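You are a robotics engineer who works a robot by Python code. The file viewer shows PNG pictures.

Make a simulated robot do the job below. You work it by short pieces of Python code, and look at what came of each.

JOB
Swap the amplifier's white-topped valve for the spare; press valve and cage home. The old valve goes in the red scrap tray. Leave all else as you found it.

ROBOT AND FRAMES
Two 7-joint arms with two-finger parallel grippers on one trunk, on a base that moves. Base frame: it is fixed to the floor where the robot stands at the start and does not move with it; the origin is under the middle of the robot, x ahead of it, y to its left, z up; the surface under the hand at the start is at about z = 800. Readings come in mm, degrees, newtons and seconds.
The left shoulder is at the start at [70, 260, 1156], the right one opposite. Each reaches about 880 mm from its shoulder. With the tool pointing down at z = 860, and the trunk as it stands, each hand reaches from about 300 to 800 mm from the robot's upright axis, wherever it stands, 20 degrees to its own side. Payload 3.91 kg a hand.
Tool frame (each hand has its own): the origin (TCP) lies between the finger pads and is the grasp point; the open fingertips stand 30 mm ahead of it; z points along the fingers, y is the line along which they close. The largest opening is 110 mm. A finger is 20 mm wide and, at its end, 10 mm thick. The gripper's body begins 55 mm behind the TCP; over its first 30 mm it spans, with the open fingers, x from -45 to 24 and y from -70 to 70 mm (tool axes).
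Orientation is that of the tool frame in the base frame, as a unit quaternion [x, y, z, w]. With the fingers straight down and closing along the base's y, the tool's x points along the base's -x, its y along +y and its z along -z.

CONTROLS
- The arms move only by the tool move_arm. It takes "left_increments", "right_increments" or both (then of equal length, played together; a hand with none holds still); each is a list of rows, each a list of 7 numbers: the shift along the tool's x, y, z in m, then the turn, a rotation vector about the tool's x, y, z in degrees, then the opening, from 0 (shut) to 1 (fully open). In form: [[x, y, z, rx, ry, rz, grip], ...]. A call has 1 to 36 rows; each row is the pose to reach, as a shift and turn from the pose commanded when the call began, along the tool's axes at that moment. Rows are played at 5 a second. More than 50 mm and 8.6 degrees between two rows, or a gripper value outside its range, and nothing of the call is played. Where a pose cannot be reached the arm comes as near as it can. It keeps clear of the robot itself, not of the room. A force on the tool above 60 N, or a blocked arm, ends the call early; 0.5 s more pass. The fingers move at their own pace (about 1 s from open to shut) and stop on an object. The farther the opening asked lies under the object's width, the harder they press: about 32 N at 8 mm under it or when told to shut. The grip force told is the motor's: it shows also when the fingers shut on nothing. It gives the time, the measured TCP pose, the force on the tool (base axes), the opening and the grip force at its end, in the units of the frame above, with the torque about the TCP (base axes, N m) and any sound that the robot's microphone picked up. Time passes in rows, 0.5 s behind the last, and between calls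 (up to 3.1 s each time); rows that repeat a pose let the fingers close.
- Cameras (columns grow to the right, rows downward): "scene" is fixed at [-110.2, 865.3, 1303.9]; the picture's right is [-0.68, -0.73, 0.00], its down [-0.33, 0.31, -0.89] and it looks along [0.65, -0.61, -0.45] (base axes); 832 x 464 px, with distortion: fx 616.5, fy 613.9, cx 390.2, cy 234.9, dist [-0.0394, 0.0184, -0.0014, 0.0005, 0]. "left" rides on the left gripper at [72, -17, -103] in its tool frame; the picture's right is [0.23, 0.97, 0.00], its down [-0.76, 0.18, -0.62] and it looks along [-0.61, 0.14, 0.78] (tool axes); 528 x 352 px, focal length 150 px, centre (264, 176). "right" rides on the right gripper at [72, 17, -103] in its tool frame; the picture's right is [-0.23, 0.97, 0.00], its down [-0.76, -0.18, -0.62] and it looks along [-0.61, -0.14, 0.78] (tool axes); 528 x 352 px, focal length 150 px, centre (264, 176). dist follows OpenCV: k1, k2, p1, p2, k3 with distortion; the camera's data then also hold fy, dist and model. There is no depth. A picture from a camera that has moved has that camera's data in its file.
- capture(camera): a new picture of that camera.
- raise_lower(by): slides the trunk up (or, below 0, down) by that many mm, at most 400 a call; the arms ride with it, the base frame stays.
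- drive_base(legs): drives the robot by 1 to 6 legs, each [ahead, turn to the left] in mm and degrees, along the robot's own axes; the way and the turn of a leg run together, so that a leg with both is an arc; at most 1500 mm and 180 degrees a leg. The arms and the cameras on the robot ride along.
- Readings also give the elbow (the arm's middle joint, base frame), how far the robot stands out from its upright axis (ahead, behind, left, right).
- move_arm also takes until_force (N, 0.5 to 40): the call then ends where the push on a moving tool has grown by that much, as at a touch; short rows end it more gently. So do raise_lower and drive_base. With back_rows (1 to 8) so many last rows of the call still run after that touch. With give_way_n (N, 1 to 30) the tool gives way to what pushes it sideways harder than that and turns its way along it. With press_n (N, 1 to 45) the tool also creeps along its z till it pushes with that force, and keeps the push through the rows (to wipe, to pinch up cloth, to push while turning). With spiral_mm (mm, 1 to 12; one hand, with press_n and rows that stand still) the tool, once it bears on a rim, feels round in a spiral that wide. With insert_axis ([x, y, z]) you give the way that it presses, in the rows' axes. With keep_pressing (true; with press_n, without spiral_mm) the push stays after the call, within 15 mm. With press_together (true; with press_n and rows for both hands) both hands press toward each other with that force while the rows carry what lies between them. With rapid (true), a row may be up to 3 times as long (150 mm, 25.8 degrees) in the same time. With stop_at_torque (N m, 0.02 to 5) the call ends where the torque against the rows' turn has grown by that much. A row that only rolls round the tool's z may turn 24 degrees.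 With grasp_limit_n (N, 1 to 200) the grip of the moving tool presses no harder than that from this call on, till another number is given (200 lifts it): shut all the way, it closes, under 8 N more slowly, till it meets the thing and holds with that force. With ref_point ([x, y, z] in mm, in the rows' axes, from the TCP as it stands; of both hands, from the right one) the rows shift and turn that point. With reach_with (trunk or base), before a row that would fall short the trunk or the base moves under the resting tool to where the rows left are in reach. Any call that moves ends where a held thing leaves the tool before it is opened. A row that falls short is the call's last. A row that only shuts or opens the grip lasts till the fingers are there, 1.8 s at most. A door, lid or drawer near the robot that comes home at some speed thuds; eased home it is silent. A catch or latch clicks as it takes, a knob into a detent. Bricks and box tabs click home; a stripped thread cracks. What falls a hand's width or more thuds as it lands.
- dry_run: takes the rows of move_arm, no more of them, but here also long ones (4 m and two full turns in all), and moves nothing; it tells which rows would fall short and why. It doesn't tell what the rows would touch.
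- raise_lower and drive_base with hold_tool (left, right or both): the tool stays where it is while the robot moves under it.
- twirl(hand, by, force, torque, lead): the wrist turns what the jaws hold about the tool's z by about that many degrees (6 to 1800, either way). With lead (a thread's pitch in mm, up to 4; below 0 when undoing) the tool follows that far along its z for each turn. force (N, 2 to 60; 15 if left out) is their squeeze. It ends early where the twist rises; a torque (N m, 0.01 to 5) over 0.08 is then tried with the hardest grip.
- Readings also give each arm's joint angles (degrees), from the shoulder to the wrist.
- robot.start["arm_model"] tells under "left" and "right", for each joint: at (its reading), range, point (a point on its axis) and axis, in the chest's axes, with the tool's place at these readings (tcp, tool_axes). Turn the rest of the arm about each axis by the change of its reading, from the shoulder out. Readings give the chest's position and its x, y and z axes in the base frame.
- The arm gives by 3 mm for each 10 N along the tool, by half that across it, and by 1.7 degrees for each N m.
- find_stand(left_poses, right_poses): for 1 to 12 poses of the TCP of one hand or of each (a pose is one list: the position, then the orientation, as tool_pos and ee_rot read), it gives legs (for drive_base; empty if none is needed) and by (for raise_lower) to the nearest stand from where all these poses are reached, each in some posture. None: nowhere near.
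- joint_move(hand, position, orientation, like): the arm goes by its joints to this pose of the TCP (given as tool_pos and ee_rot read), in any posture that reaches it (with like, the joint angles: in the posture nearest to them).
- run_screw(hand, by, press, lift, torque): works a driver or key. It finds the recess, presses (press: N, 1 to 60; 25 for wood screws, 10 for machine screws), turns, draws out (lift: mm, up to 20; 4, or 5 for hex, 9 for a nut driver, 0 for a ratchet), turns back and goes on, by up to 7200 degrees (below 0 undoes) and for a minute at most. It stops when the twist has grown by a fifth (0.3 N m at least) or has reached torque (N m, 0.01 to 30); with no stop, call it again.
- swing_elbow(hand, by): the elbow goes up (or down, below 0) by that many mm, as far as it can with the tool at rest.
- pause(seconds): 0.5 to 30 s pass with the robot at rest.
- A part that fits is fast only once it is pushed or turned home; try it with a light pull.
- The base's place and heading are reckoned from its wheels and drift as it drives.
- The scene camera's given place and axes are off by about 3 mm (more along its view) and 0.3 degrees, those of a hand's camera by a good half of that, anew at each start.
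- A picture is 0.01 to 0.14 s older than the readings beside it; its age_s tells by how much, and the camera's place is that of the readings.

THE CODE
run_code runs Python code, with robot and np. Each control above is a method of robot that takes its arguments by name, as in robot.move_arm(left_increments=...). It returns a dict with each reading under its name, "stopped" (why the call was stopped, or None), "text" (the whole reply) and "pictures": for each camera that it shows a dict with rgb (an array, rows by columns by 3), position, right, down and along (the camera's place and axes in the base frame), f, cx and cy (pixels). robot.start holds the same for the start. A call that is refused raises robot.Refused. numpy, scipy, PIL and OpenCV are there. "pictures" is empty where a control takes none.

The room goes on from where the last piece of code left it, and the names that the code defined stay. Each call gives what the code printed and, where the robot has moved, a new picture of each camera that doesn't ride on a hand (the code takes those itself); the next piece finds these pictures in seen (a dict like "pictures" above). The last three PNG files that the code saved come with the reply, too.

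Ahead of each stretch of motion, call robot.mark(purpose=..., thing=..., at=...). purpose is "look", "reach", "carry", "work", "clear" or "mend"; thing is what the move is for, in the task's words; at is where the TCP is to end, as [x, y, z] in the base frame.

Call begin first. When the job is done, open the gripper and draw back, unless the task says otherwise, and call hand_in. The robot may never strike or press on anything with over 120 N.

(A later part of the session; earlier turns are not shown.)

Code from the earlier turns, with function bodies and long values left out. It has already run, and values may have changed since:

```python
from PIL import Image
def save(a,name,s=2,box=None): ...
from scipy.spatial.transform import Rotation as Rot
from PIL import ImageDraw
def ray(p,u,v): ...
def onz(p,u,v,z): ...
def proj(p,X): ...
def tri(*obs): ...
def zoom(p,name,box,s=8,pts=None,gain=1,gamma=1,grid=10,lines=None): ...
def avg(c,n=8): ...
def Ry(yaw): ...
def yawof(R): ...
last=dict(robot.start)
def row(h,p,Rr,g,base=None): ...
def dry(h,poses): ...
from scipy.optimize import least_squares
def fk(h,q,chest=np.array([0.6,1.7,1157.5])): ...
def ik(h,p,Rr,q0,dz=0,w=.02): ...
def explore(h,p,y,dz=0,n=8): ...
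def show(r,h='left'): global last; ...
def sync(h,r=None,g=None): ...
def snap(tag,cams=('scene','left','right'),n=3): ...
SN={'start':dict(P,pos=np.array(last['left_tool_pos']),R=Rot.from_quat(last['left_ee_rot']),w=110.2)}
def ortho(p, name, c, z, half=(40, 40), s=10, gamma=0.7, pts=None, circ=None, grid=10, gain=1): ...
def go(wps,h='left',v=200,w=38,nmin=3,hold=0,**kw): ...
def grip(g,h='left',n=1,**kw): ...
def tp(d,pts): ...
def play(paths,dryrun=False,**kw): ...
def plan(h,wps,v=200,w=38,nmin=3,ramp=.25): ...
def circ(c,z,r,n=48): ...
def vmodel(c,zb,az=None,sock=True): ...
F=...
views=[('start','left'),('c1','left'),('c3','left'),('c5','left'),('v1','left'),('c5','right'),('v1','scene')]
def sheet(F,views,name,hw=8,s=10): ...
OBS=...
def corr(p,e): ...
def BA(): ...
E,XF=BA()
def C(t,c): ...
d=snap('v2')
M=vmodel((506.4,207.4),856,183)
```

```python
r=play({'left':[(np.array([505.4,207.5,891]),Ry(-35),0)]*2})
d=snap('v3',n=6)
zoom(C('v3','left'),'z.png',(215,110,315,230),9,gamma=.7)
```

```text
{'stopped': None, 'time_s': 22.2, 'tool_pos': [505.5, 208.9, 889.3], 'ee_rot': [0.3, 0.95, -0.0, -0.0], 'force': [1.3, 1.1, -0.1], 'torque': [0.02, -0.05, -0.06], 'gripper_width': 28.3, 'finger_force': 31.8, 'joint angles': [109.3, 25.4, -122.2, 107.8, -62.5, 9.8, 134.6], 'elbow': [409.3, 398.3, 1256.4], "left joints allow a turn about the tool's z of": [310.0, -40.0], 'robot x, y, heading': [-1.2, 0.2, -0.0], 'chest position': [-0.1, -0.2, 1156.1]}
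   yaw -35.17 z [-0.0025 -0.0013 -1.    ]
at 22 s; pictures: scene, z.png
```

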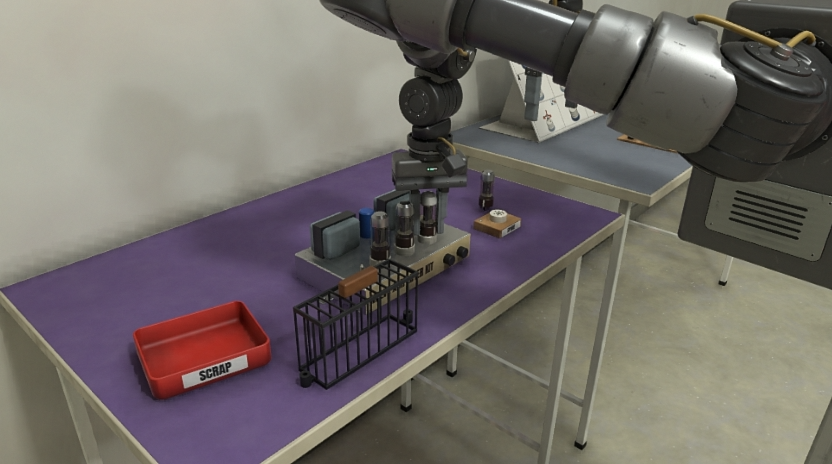

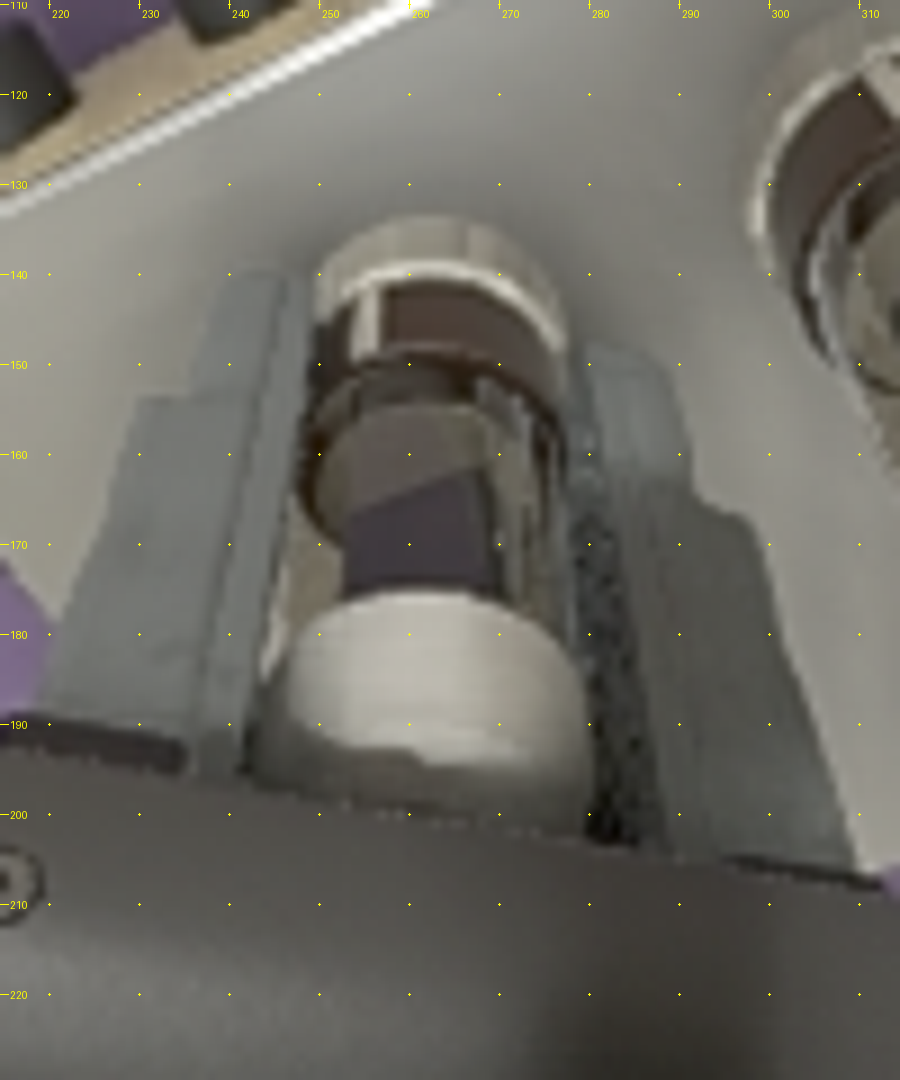

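```python
robot.mark(purpose='work',thing='white-topped valve',at=[505.6,207.7,918])
r=go([((505.6,207.7,918),-35,0)],v=20)
d=snap('v4',n=6)
zoom(C('v4','left'),'z.png',(215,110,315,230),9,gamma=.7)
zoom(C('v4','scene'),'s.png',(390,160,470,250),11,gamma=.7)
zoom(C('v4','right'),'r.png',(380,80,460,135),13,gamma=.7)
```

```text
{'stopped': None, 'time_s': 24.4, 'tool_pos': [507.0, 209.0, 917.5], 'ee_rot': [0.3, 0.95, -0.0, -0.0], 'force': [0.8, -0.2, 0.4], 'torque': [0.0, 0.01, -0.03], 'gripper_width': 28.3, 'finger_force': 31.7, 'joint angles': [112.2, 25.9, -120.7, 108.4, -64.4, 12.7, 134.9], 'elbow': [402.0, 401.0, 1273.4], "left joints allow a turn about the tool's z of": [310.0, -40.0], 'robot x, y, heading': [-1.2, 0.2, -0.0], 'chest position': [-0.2, -0.3, 1156.1]}
   heard : pop
   yaw -35.02 z [-0.0025 -0.0013 -1.    ]
at 24 s; pictures: scene, z.png, s.png, r.png
```

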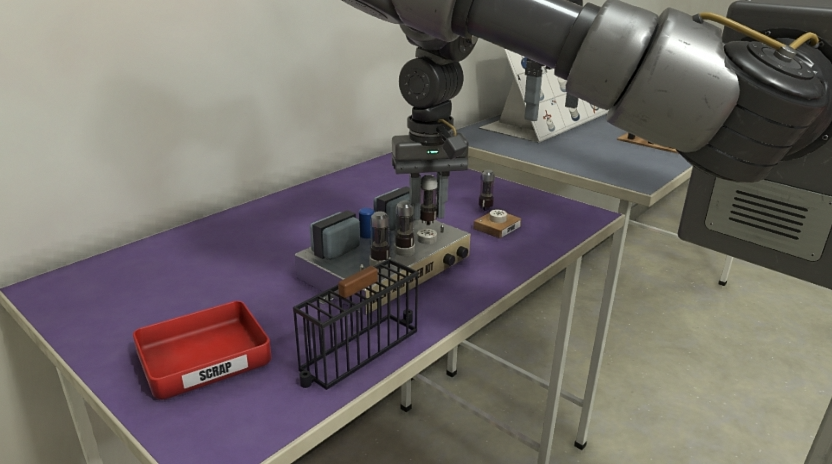

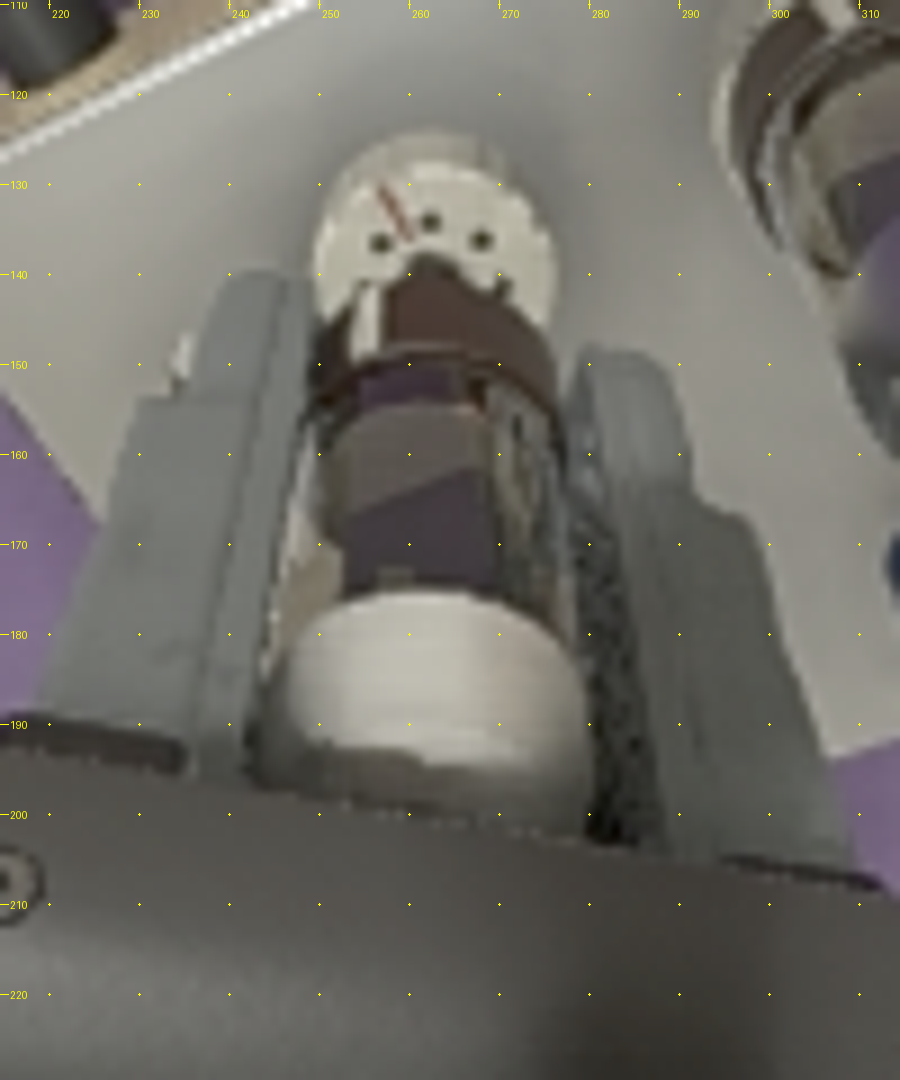

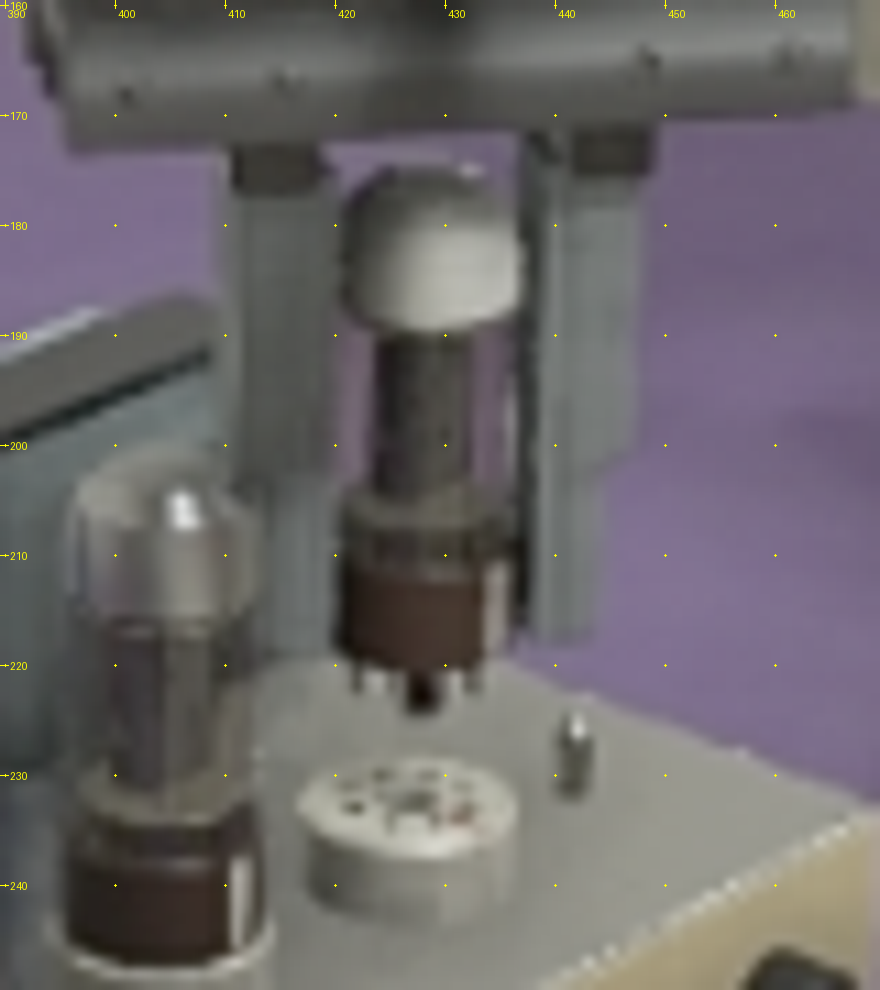

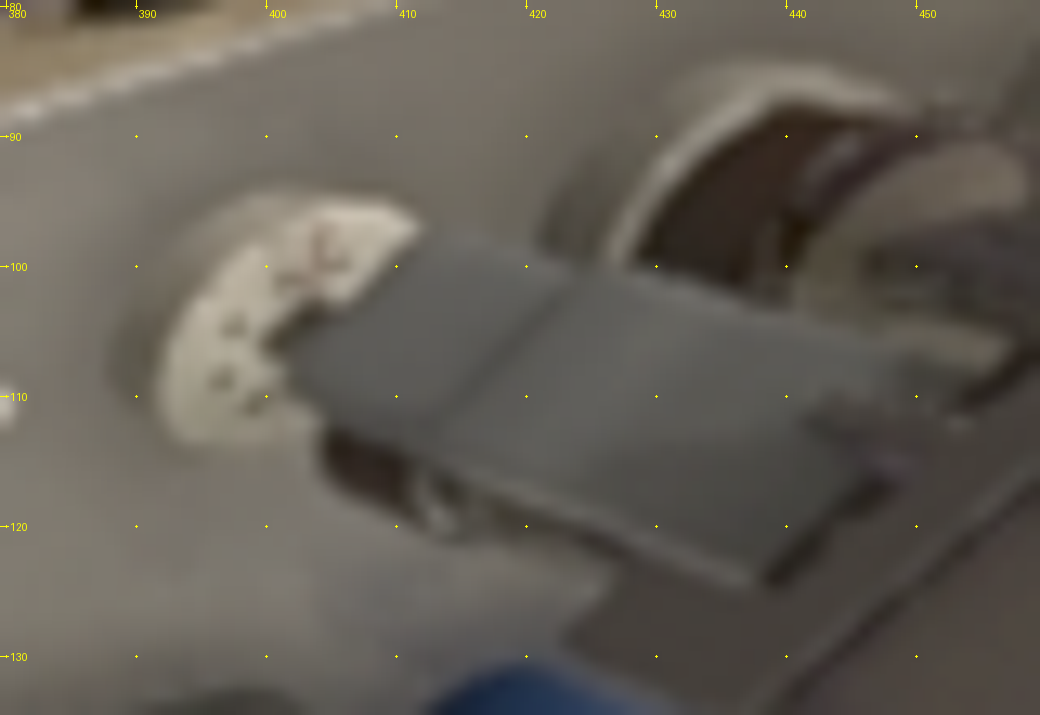

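```python
ortho(C('start','left'),'a.png',(530,600),828,(100,110),4,grid=20)
ortho(C('v4','scene'),'b.png',(530,600),828,(100,110),4,grid=20)
ortho(C('v4','left'),'c.png',(506,208),856,(22,22),20,grid=5)
def Rt(yaw,t): return Ry(yaw)*Rot.from_euler('y',t,degrees=True)
print(Rt(-102.5,43).apply([0,0,1]))
Rl=Rt(-102.5,43)
tip=np.array([543,640,800.]);tcp=tip-Rl.apply([0,0,46]);print(tcp)
p=plan('left',[((505.6,207.7,985),-35,0,120),((508,240,1010),Rt(-42,2),0),((528,530,995),Rt(-95,36),0),((tcp[0],tcp[1],915),Rl,0),((tcp[0],tcp[1],tcp[2]+20),Rl,0,110)])
r=play({'left':p},dryrun=True)
q=np.array(last['left_joint angles'])
for a,b,g in p:
    q,e=ik('left',a,b,q);print(a.round(),q.round(),round(e,1),fk('left',q)[2][3].round())
```

```text
[ 0.14761146  0.66583228 -0.7313537 ]
[536.20987276 609.37171531 833.64227027]
22 rows: every row is in reach
[506. 208. 922.] [ 112.   26. -120.  109.  -65.   13.  135.] 0.0 [ 402.  403. 1277.]
[506. 208. 934.] [ 114.   26. -120.  109.  -65.   14.  135.] 0.0 [ 398.  403. 1287.]
[506. 208. 954.] [ 117.   26. -121.  109.  -65.   17.  136.] 0.0 [ 392.  402. 1302.]
[506. 208. 976.] [ 120.   26. -121.  109.  -65.   20.  136.] 0.0 [ 384.  401. 1319.]
[ 507.  220. 1001.] [ 124.   26. -122.  108.  -66.   24.  131.] 0.0 [ 371.  406. 1339.]
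[ 509.  254. 1010.] [ 126.   28. -126.  107.  -67.   26.  118.] 0.0 [ 361.  416. 1347.]
[ 511.  286. 1010.] [ 127.   29. -130.  105.  -69.   27.  108.] 0.0 [ 355.  422. 1351.]
[ 513.  319. 1009.] [ 129.   29. -134.  104.  -70.   27.   97.] 0.0 [ 352.  423. 1354.]
[ 515.  353. 1008.] [ 129.   29. -138.  102.  -72.   25.   86.] 0.0 [ 350.  424. 1357.]
[ 518.  387. 1007.] [ 130.   29. -141.  101.  -74.   23.   76.] 0.0 [ 349.  426. 1356.]
[ 520.  420. 1005.] [ 129.   29. -144.  100.  -75.   19.   67.] 0.0 [ 348.  431. 1354.]
[ 522.  454. 1003.] [ 129.   30. -146.  100.  -77.   14.   59.] 0.0 [ 347.  439. 1349.]
[ 524.  485. 1000.] [ 128.   33. -147.   99.  -79.    8.   52.] 0.0 [ 344.  452. 1340.]
[527. 516. 997.] [ 127.   36. -147.   98.  -80.    2.   46.] 0.0 [ 339.  468. 1329.]
[529. 546. 990.] [ 126.   39. -147.   97.  -80.   -5.   41.] 0.0 [ 334.  485. 1316.]
[533. 579. 964.] [ 121.   43. -145.   94.  -80.  -13.   35.] 0.0 [ 329.  508. 1286.]
[536. 604. 931.] [ 115.   48. -140.   91.  -79.  -22.   30.] 0.0 [ 325.  528. 1248.]
[536. 609. 906.] [ 110.   49. -136.   89.  -79.  -26.   28.] 0.0 [ 327.  533. 1225.]
[536. 609. 884.] [ 105.   49. -133.   88.  -78.  -28.   28.] 0.0 [ 330.  535. 1207.]
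[536. 609. 867.] [ 102.   50. -131.   86.  -77.  -29.   27.] 0.0 [ 331.  535. 1192.]
[536. 609. 857.] [ 100.   50. -129.   85.  -77.  -31.   27.] 0.0 [ 332.  536. 1183.]
[536. 609. 854.] [  99.   50. -129.   85.  -77.  -31.   27.] 0.0 [ 332.  536. 1181.]
at 24 s; pictures: scene, a.png, b.png, c.png
```

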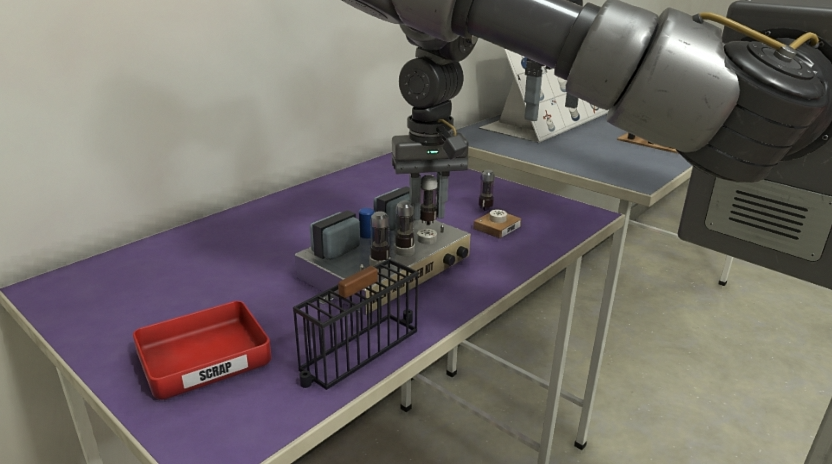

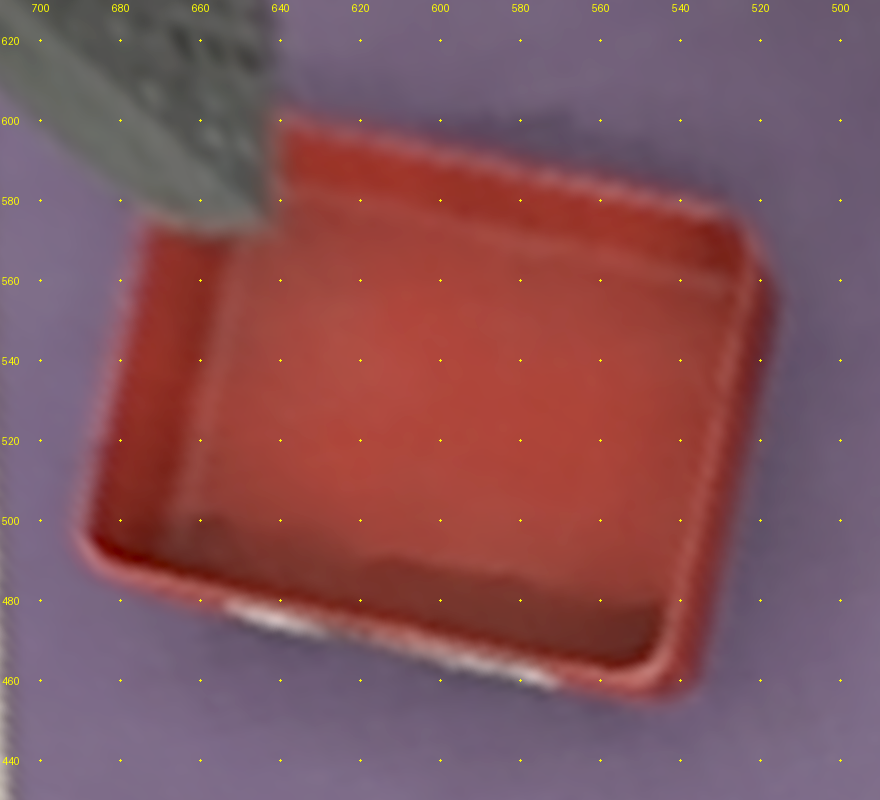

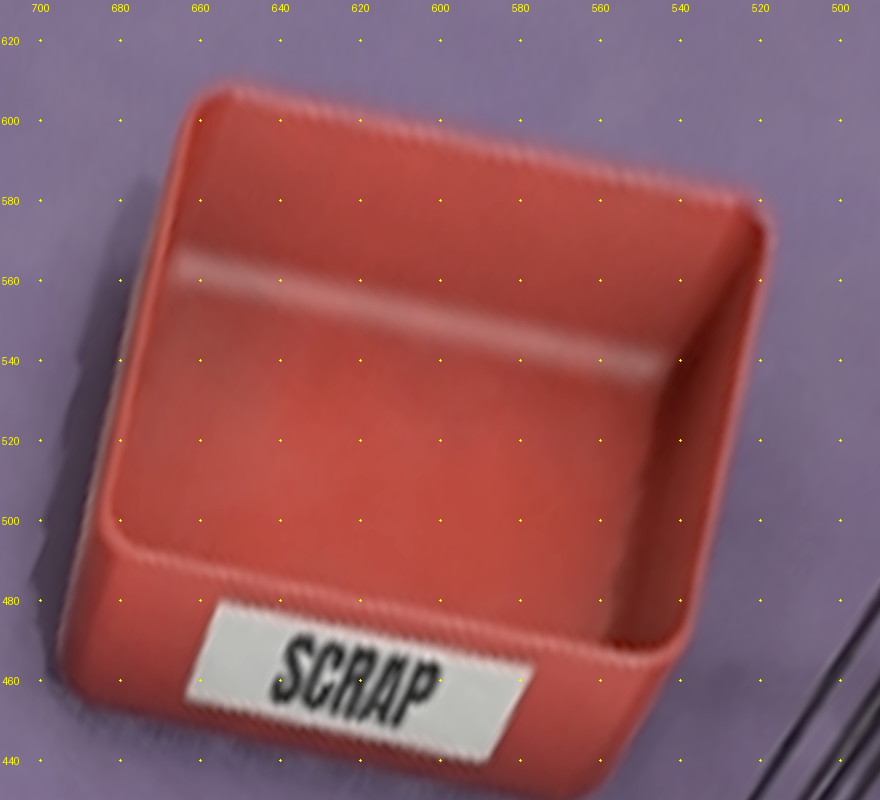

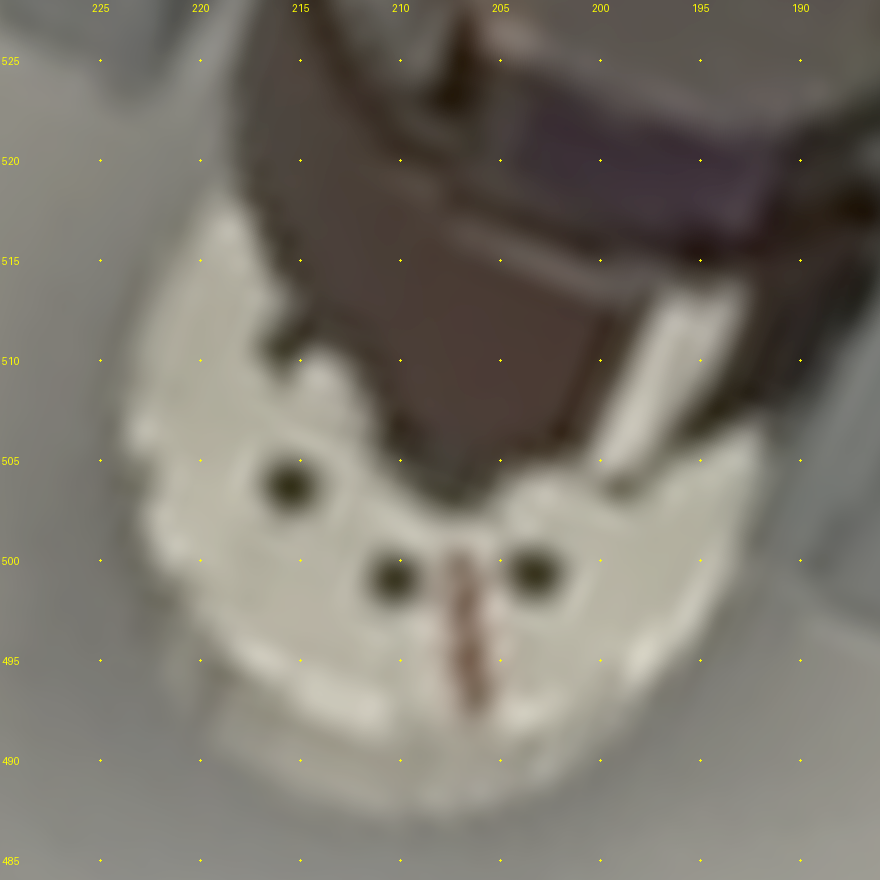

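```python
robot.mark(purpose='carry',thing='old valve',at=tcp.round().tolist())
r=play({'left':p})
d=snap('t0')
if not r['stopped']:
    r=go([((tcp[0],tcp[1],tcp[2]-3),Rl,0)],v=14,until_force=2)
    d=snap('t1')
save(d['left']['rgb'],'l.png',2.5)
zoom(d['scene'],'s.png',(120,220,340,410),5,gamma=.7,grid=0)
```

```text
{'stopped': None, 'time_s': 29.3, 'tool_pos': [536.3, 609.8, 852.4], 'ee_rot': [0.72, 0.58, 0.28, -0.23], 'force': [-0.9, 0.8, 0.3], 'torque': [0.02, -0.01, -0.02], 'gripper_width': 28.3, 'finger_force': 32.2, 'joint angles': [101.8, 48.3, -134.4, 85.3, -74.2, -28.2, 28.0], 'elbow': [336.6, 529.7, 1187.1], "left joints allow a turn about the tool's z of": [200.0, -150.0], 'robot x, y, heading': [-1.2, 0.2, -0.0], 'chest position': [-0.2, -0.3, 1155.7]}
   yaw -102.35 z [ 0.1431  0.6651 -0.733 ]
{'stopped': "stopped in row 7 (left hand): the force on the tool changed by as much as was asked; the commanded pose now lies on the row's line, as far along as the tool got", 'time_s': 31.3, 'tool_pos': [536.2, 607.9, 840.3], 'ee_rot': [0.72, 0.58, 0.28, -0.23], 'force': [0.5, -0.1, 1.1], 'torque': [0.0, 0.0, 0.03], 'gripper_width': 28.3, 'finger_force': 32.0, 'joint angles': [100.1, 47.9, -134.3, 84.4, -73.1, -28.8, 28.1], 'elbow': [338.1, 524.9, 1180.9], "left joints allow a turn about the tool's z of": [200.0, -150.0], 'robot x, y, heading': [-1.2, 0.2, -0.0], 'chest position': [-0.4, -0.3, 1155.7]}
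   stopped in row 7 (left hand) : the force on the tool changed by as much as was asked; the commanded pose now lies on the row's line, as far along as the tool got
   yaw -102.36 z [ 0.1433  0.667  -0.7312]
at 31 s; pictures: scene, l.png, s.png
```

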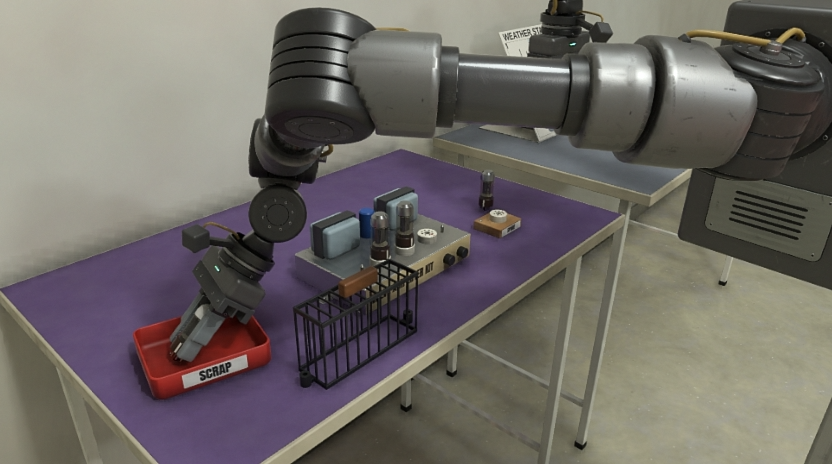

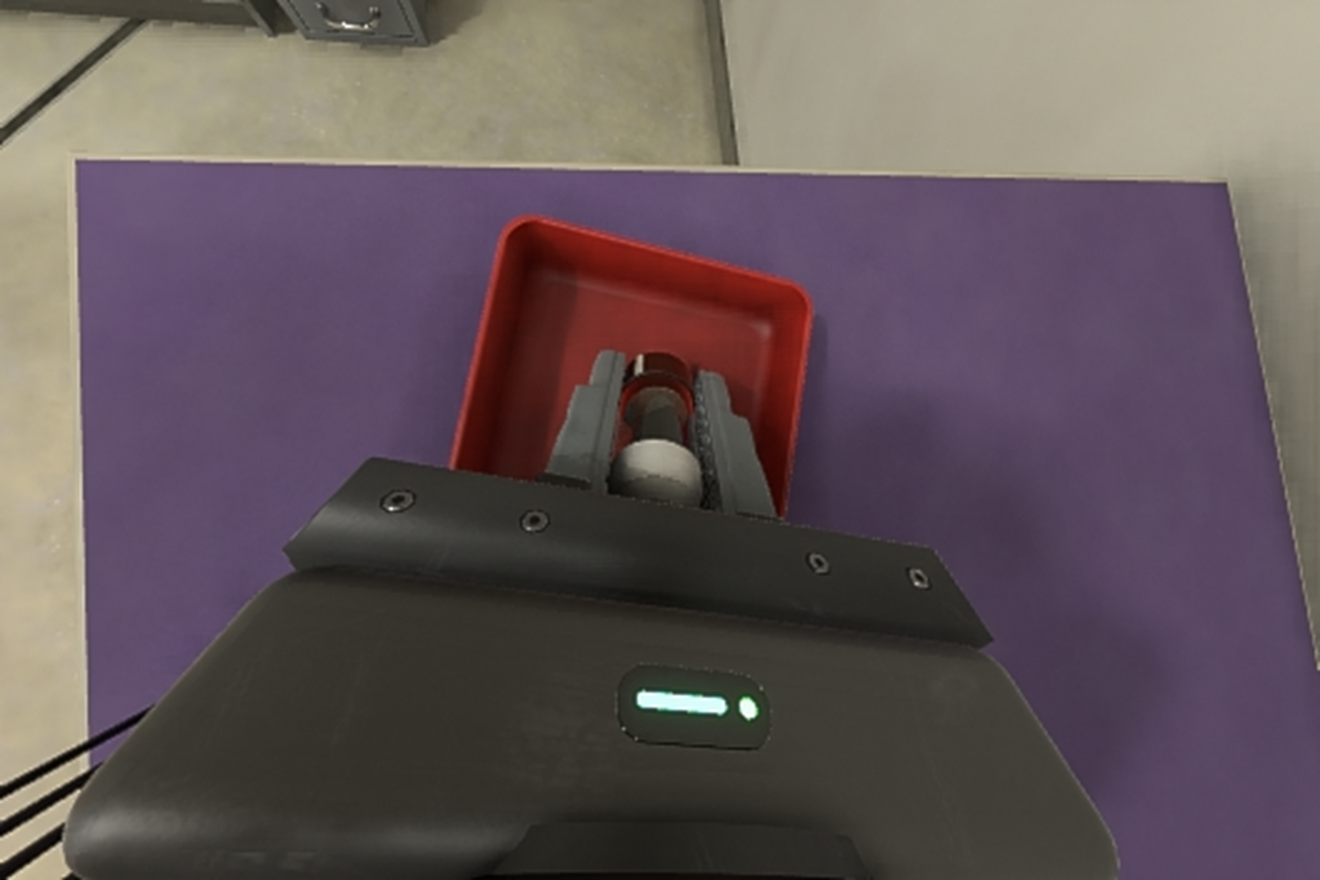

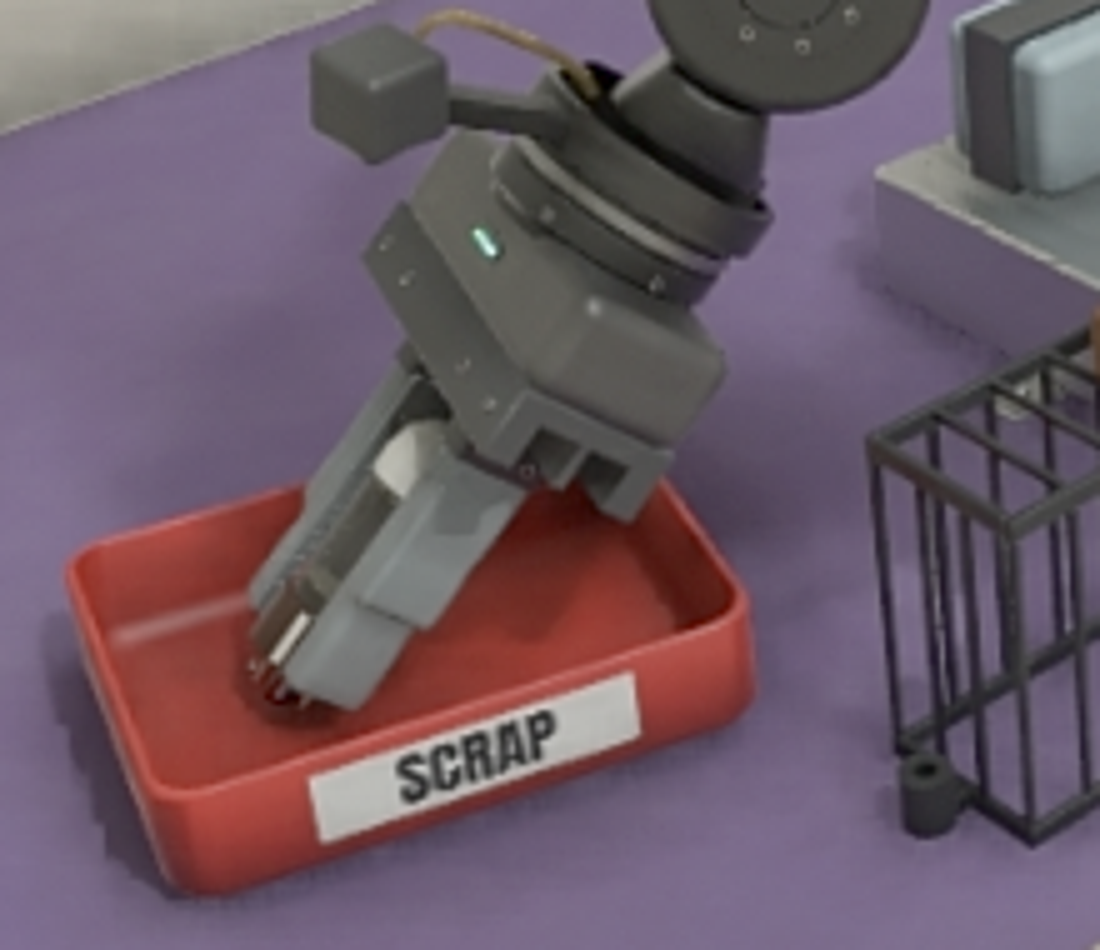

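```python
robot.mark(purpose='clear',thing='old valve',at=[536,605,930])
r=grip(.42)
d=snap('t2')
save(d['left']['rgb'],'l.png',2)
print('spare top',tri((C('start','scene'),487.5,171.3),(C('start','left'),36,108),(C('start','right'),278,167.5)))
M=vmodel((578,-35.8),808,107,False)
zoom(C('t2','scene'),'s.png',(465,160,505,220),14,gamma=.6,lines=M)
zoom(C('start','left'),'l2.png',(25,80,85,140),14,gamma=.6,lines=M)
zoom(C('t2','right'),'r.png',(262,140,292,175),24,gamma=.6,lines=M)
def hcat(names,out):
    ims=[Image.open(n).copy() for n in names];im=Image.new('RGB',(sum(i.width for i in ims),max(i.height for i in ims)));x=0
    for i in ims: im.paste(i,(x,0));x+=i.width
    import os
    for n in names: os.remove(n)
    im.save(out)
hcat(['s.png','l2.png','r.png'],'m.png')
```

```text
{'stopped': None, 'time_s': 31.9, 'tool_pos': [536.3, 608.2, 839.8], 'ee_rot': [0.72, 0.58, 0.28, -0.23], 'force': [0.5, 0.0, 0.5], 'mean force': [-0.14, 0.23, 0.48], 'torque': [0.0, 0.03, -0.03], 'gripper_width': 46.0, 'finger_force': 0.0, 'joint angles': [100.1, 48.0, -134.3, 84.4, -73.0, -28.8, 28.1], 'elbow': [338.1, 524.9, 1180.9], "left joints allow a turn about the tool's z of": [200.0, -150.0], 'robot x, y, heading': [-1.2, 0.2, -0.0], 'chest position': [-0.3, -0.2, 1155.7]}
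   right_mean force : [-0.15, -0.1, -0.06]
   yaw -102.36 z [ 0.1433  0.667  -0.7312]
spare top (array([577.2, -35.1, 880.3]), [0.5, 0.6, 0.4])
at 32 s; pictures: scene, l.png
```

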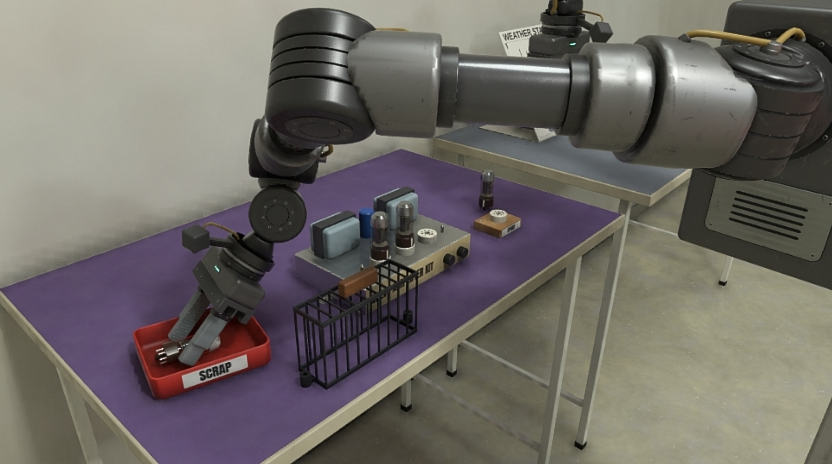

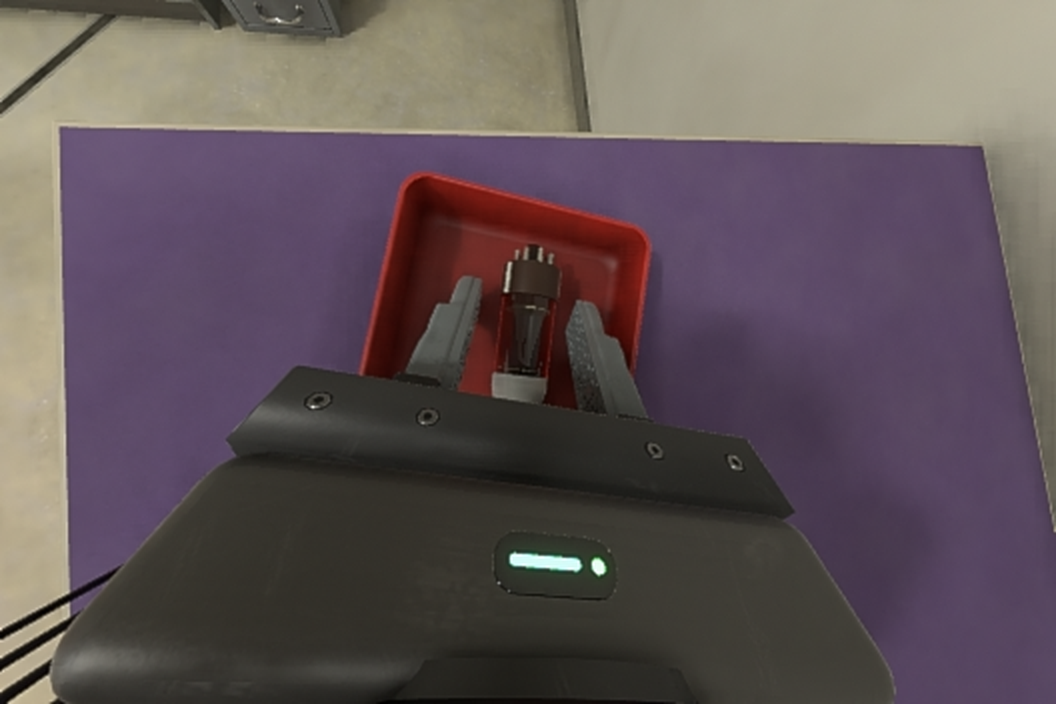

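View /workdir/runs/start0/m.png

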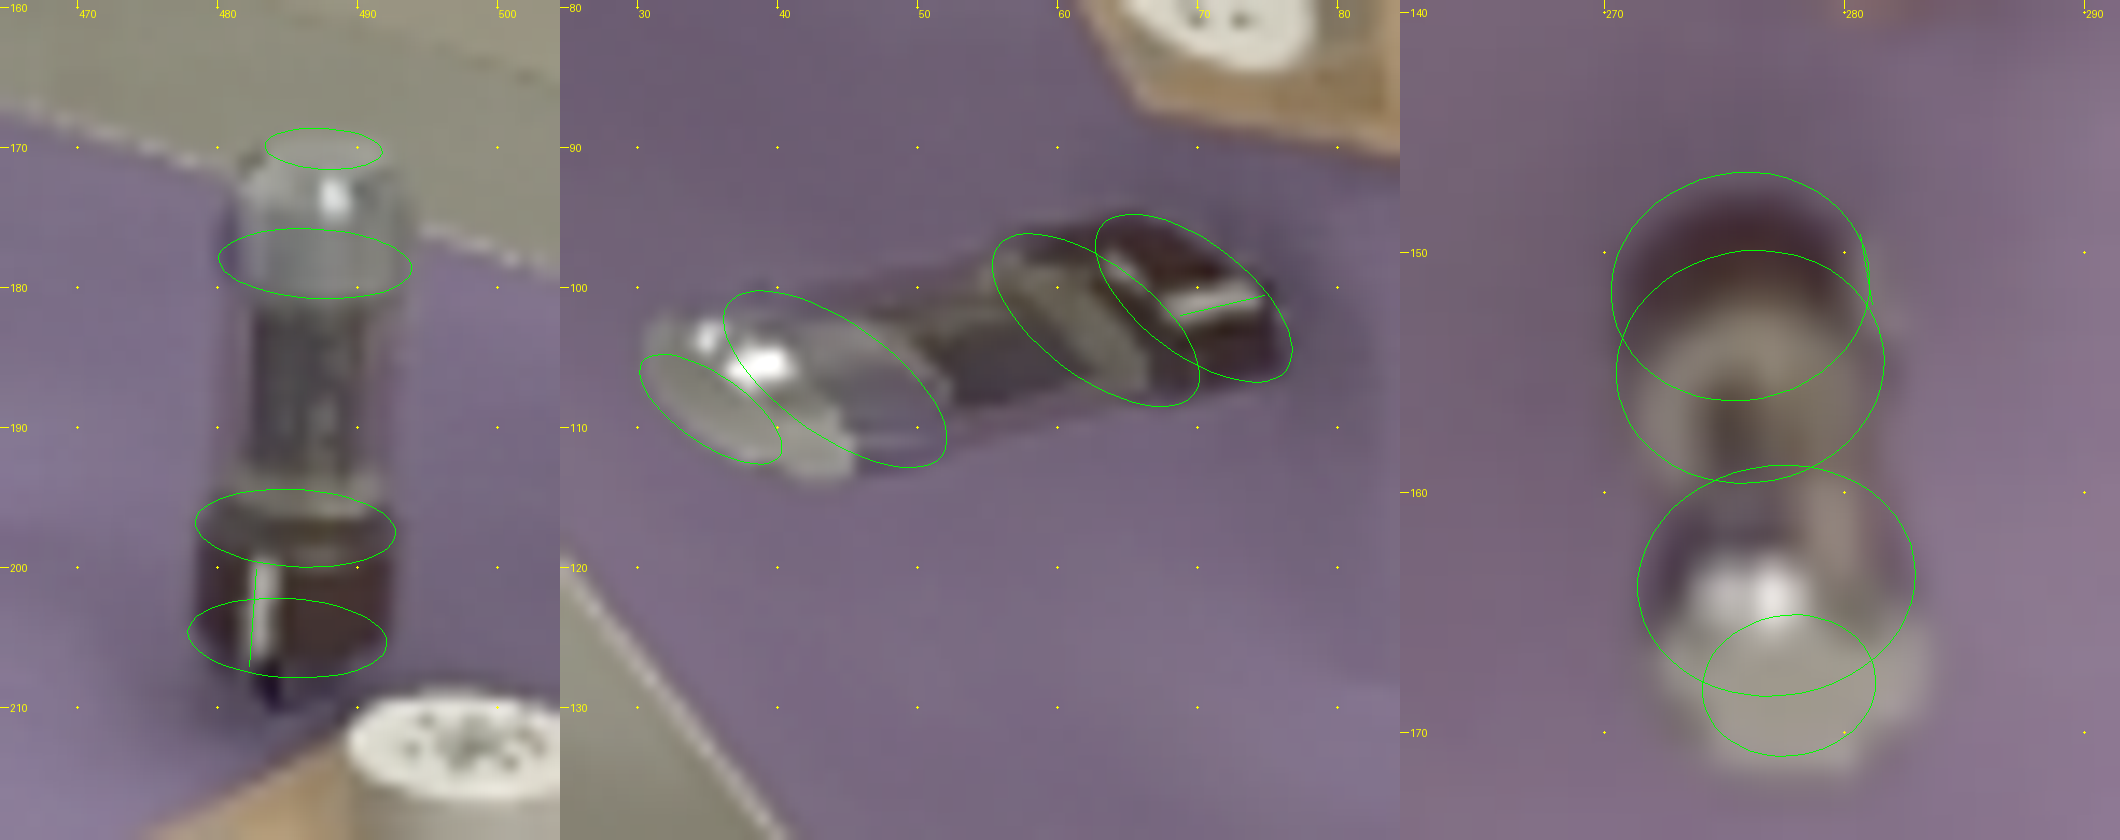

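```python
pl=plan('left',[((536,600,900),Rt(-102.5,41),.42,130),((540,520,990),Rt(-104,28),.42,220),((558,230,1000),Rt(-108,4),.42,240),((575,0,975),-111,.42,240),((577.5,-35.3,928),-111,.42,130)])
pr=plan('right',[((440,-230,1050),-25,1)],v=110)
r=play({'left':pl},dryrun=True)
r=play({'left':pl,'right':pr},dryrun=True)
r=play({'left':pl+[(np.array([577.5,-35.3,z]),Ry(-111),.42) for z in (890,842)],'right':pr},dryrun=True)
q=np.array(last['left_joint angles'])
for a,b,g in pl+[(np.array([577.5,-35.3,842]),Ry(-111),0)]:
    q,e=ik('left',a,b,q);print(a.round(),q.round(),round(e,1),fk('left',q)[2][3:6].round().tolist())
```

```text
25 rows: left hand would fall short: row 21 (row 21: the arm would meet the other arm; short by 19.0 mm and 0.0 degrees; another posture of the arm reaches the last pose; with reach_with the robot looks for a place from which the rows are in reach)
25 rows: every row is in reach
27 rows: every row is in reach
[536. 609. 843.] [  97.   50. -127.   84.  -76.  -32.   26.] 0.0 [[333.0, 536.0, 1171.0], [522.0, 461.0, 1056.0], [508.0, 483.0, 982.0]]
[536. 609. 853.] [  99.   50. -129.   85.  -77.  -31.   27.] 0.0 [[332.0, 536.0, 1180.0], [521.0, 460.0, 1065.0], [508.0, 483.0, 992.0]]
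[536. 606. 870.] [ 103.   50. -132.   87.  -77.  -28.   28.] 0.0 [[331.0, 535.0, 1196.0], [520.0, 456.0, 1083.0], [508.0, 481.0, 1011.0]]
[536. 602. 893.] [ 108.   49. -135.   89.  -78.  -25.   29.] 0.0 [[329.0, 533.0, 1217.0], [519.0, 452.0, 1107.0], [509.0, 479.0, 1035.0]]
[536. 592. 920.] [ 113.   48. -138.   91.  -78.  -20.   29.] 0.0 [[326.0, 529.0, 1243.0], [517.0, 444.0, 1138.0], [510.0, 474.0, 1067.0]]
[537. 569. 955.] [ 120.   46. -141.   94.  -78.  -12.   29.] 0.0 [[321.0, 521.0, 1277.0], [513.0, 428.0, 1180.0], [513.0, 462.0, 1110.0]]
[539. 539. 983.] [ 125.   44. -142.   96.  -78.   -4.   30.] 0.0 [[318.0, 509.0, 1304.0], [511.0, 410.0, 1215.0], [516.0, 445.0, 1146.0]]
[541. 508. 991.] [ 127.   42. -141.   97.  -77.    1.   31.] 0.0 [[321.0, 499.0, 1316.0], [510.0, 391.0, 1230.0], [520.0, 426.0, 1161.0]]
[543. 475. 994.] [ 127.   40. -140.   98.  -76.    6.   34.] 0.0 [[327.0, 487.0, 1323.0], [511.0, 370.0, 1238.0], [524.0, 404.0, 1169.0]]
[545. 437. 996.] [ 127.   37. -138.   99.  -74.   10.   36.] 0.0 [[335.0, 474.0, 1329.0], [512.0, 346.0, 1244.0], [529.0, 378.0, 1176.0]]
[547. 396. 997.] [ 127.   34. -136.   99.  -73.   14.   40.] 0.0 [[343.0, 458.0, 1334.0], [513.0, 320.0, 1250.0], [534.0, 349.0, 1181.0]]
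[550. 353. 999.] [ 126.   32. -134.   99.  -71.   18.   43.] 0.0 [[354.0, 441.0, 1336.0], [515.0, 293.0, 1254.0], [540.0, 318.0, 1185.0]]
[553. 310. 999.] [ 125.   28. -131.   99.  -69.   21.   46.] 0.0 [[364.0, 421.0, 1338.0], [517.0, 263.0, 1257.0], [545.0, 285.0, 1188.0]]
[ 555.  268. 1000.] [ 124.   25. -129.   98.  -68.   23.   50.] 0.0 [[375.0, 398.0, 1338.0], [520.0, 232.0, 1258.0], [550.0, 251.0, 1189.0]]
[ 558.  227. 1000.] [ 123.   21. -127.   96.  -66.   25.   53.] 0.0 [[386.0, 372.0, 1338.0], [521.0, 199.0, 1258.0], [554.0, 215.0, 1190.0]]
[561. 184. 999.] [ 122.   16. -125.   94.  -65.   27.   56.] 0.0 [[396.0, 342.0, 1337.0], [523.0, 162.0, 1257.0], [558.0, 175.0, 1189.0]]
[565. 138. 996.] [ 120.   11. -124.   90.  -64.   29.   58.] 0.0 [[404.0, 306.0, 1332.0], [526.0, 122.0, 1254.0], [563.0, 132.0, 1186.0]]
[568.  93. 992.] [ 119.    5. -123.   85.  -63.   30.   59.] 0.0 [[411.0, 268.0, 1325.0], [528.0, 81.0, 1249.0], [567.0, 89.0, 1182.0]]
[571.  51. 987.] [ 117.   -0. -122.   80.  -63.   32.   60.] 0.0 [[414.0, 232.0, 1316.0], [530.0, 42.0, 1242.0], [571.0, 50.0, 1177.0]]
[574.  18. 980.] [ 116.   -5. -122.   75.  -63.   33.   60.] 0.0 [[415.0, 201.0, 1305.0], [531.0, 10.0, 1235.0], [574.0, 18.0, 1170.0]]
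[575.  -4. 973.] [ 114.   -9. -122.   70.  -63.   34.   59.] 0.0 [[414.0, 179.0, 1295.0], [532.0, -12.0, 1227.0], [575.0, -4.0, 1163.0]]
[576. -21. 959.] [ 112.  -11. -122.   67.  -64.   34.   59.] 0.0 [[415.0, 162.0, 1281.0], [534.0, -28.0, 1213.0], [576.0, -21.0, 1149.0]]
[577. -31. 942.] [ 110.  -13. -122.   64.  -64.   33.   58.] 0.0 [[417.0, 152.0, 1266.0], [536.0, -38.0, 1197.0], [577.0, -31.0, 1132.0]]
[577. -34. 932.] [ 109.  -14. -122.   63.  -64.   32.   58.] 0.0 [[419.0, 148.0, 1257.0], [537.0, -42.0, 1187.0], [577.0, -34.0, 1122.0]]
[578. -35. 928.] [ 108.  -14. -122.   63.  -64.   32.   58.] 0.0 [[419.0, 147.0, 1254.0], [537.0, -43.0, 1184.0], [578.0, -35.0, 1118.0]]
[578. -35. 842.] [  96.  -14. -120.   57.  -65.   22.   53.] 0.0 [[430.0, 143.0, 1181.0], [549.0, -43.0, 1104.0], [578.0, -35.0, 1032.0]]
at 32 s; pictures: scene
```

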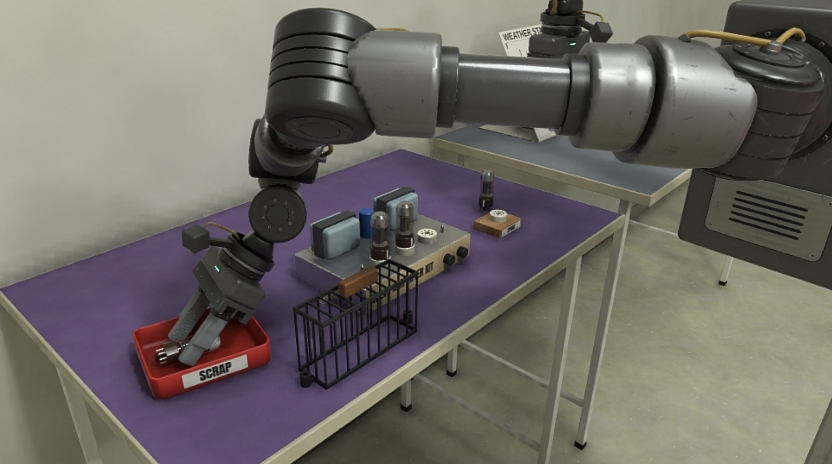

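```python
robot.mark(purpose='reach',thing='spare valve',at=[577.5,-35.5,928])
pl=plan('left',[((536,600,900),Rt(-102.5,41),.42,130),((540,520,990),Rt(-104,28),.42,220),((558,230,1000),Rt(-107,4),.42,240),((575,0,975),-109,.42,240),((577.5,-35.5,928),-109,.42,130)])
pr=plan('right',[((440,-210,1050),-22,1)],v=110)
r=play({'left':pl,'right':pr})
d=snap('s1',n=6)
save(d['left']['rgb'],'l.png',2)
M=vmodel((577.5,-35.5),809,109,False)
zoom(C('s1','left'),'z.png',(235,100,295,165),15,gamma=.6,lines=M)
zoom(C('s1','scene'),'s.png',(455,140,520,220),12,gamma=.6,lines=M)
```

```text
{'stopped': None, 'time_s': 37.3, 'tool_pos': [577.1, -35.1, 929.7], 'ee_rot': [0.81, 0.58, 0.0, 0.0], 'force': [0.7, 0.4, -0.4], 'torque': [-0.05, 0.0, 0.0], 'gripper_width': 46.0, 'finger_force': 0.0, 'joint angles': [106.7, -13.0, -118.4, 61.5, -68.8, 29.3, 57.1], 'elbow': [419.6, 148.9, 1243.8], "left joints allow a turn about the tool's z of": [250.0, -120.0], 'robot x, y, heading': [-1.2, 0.2, -0.0], 'chest position': [-0.3, 1.4, 1155.1]}
   right joints allow a turn about the tool's z of : [330.0, -10.0]
   yaw -108.8 z [ 0.0016  0.0012 -1.    ]
{'stopped': None, 'time_s': 37.3, 'tool_pos': [441.5, -209.8, 1049.8], 'ee_rot': [0.19, 0.98, 0.0, 0.0], 'force': [0.2, 0.5, 0.0], 'torque': [-0.01, 0.01, 0.0], 'gripper_width': 110.0, 'finger_force': 0.1, 'joint angles': [130.1, 30.5, -113.8, 122.3, -69.7, 27.6, -158.6], 'elbow': [335.9, -426.6, 1367.1], "right joints allow a turn about the tool's z of": [330.0, -10.0], 'robot x, y, heading': [-1.2, 0.2, -0.0], 'chest position': [-0.3, 1.4, 1155.1]}
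   left joints allow a turn about the tool's z of : [250.0, -120.0]
   yaw -21.9 z [ 8.0e-04  3.9e-03 -1.0e+00]
at 37 s; pictures: scene, l.png, z.png, s.png
```

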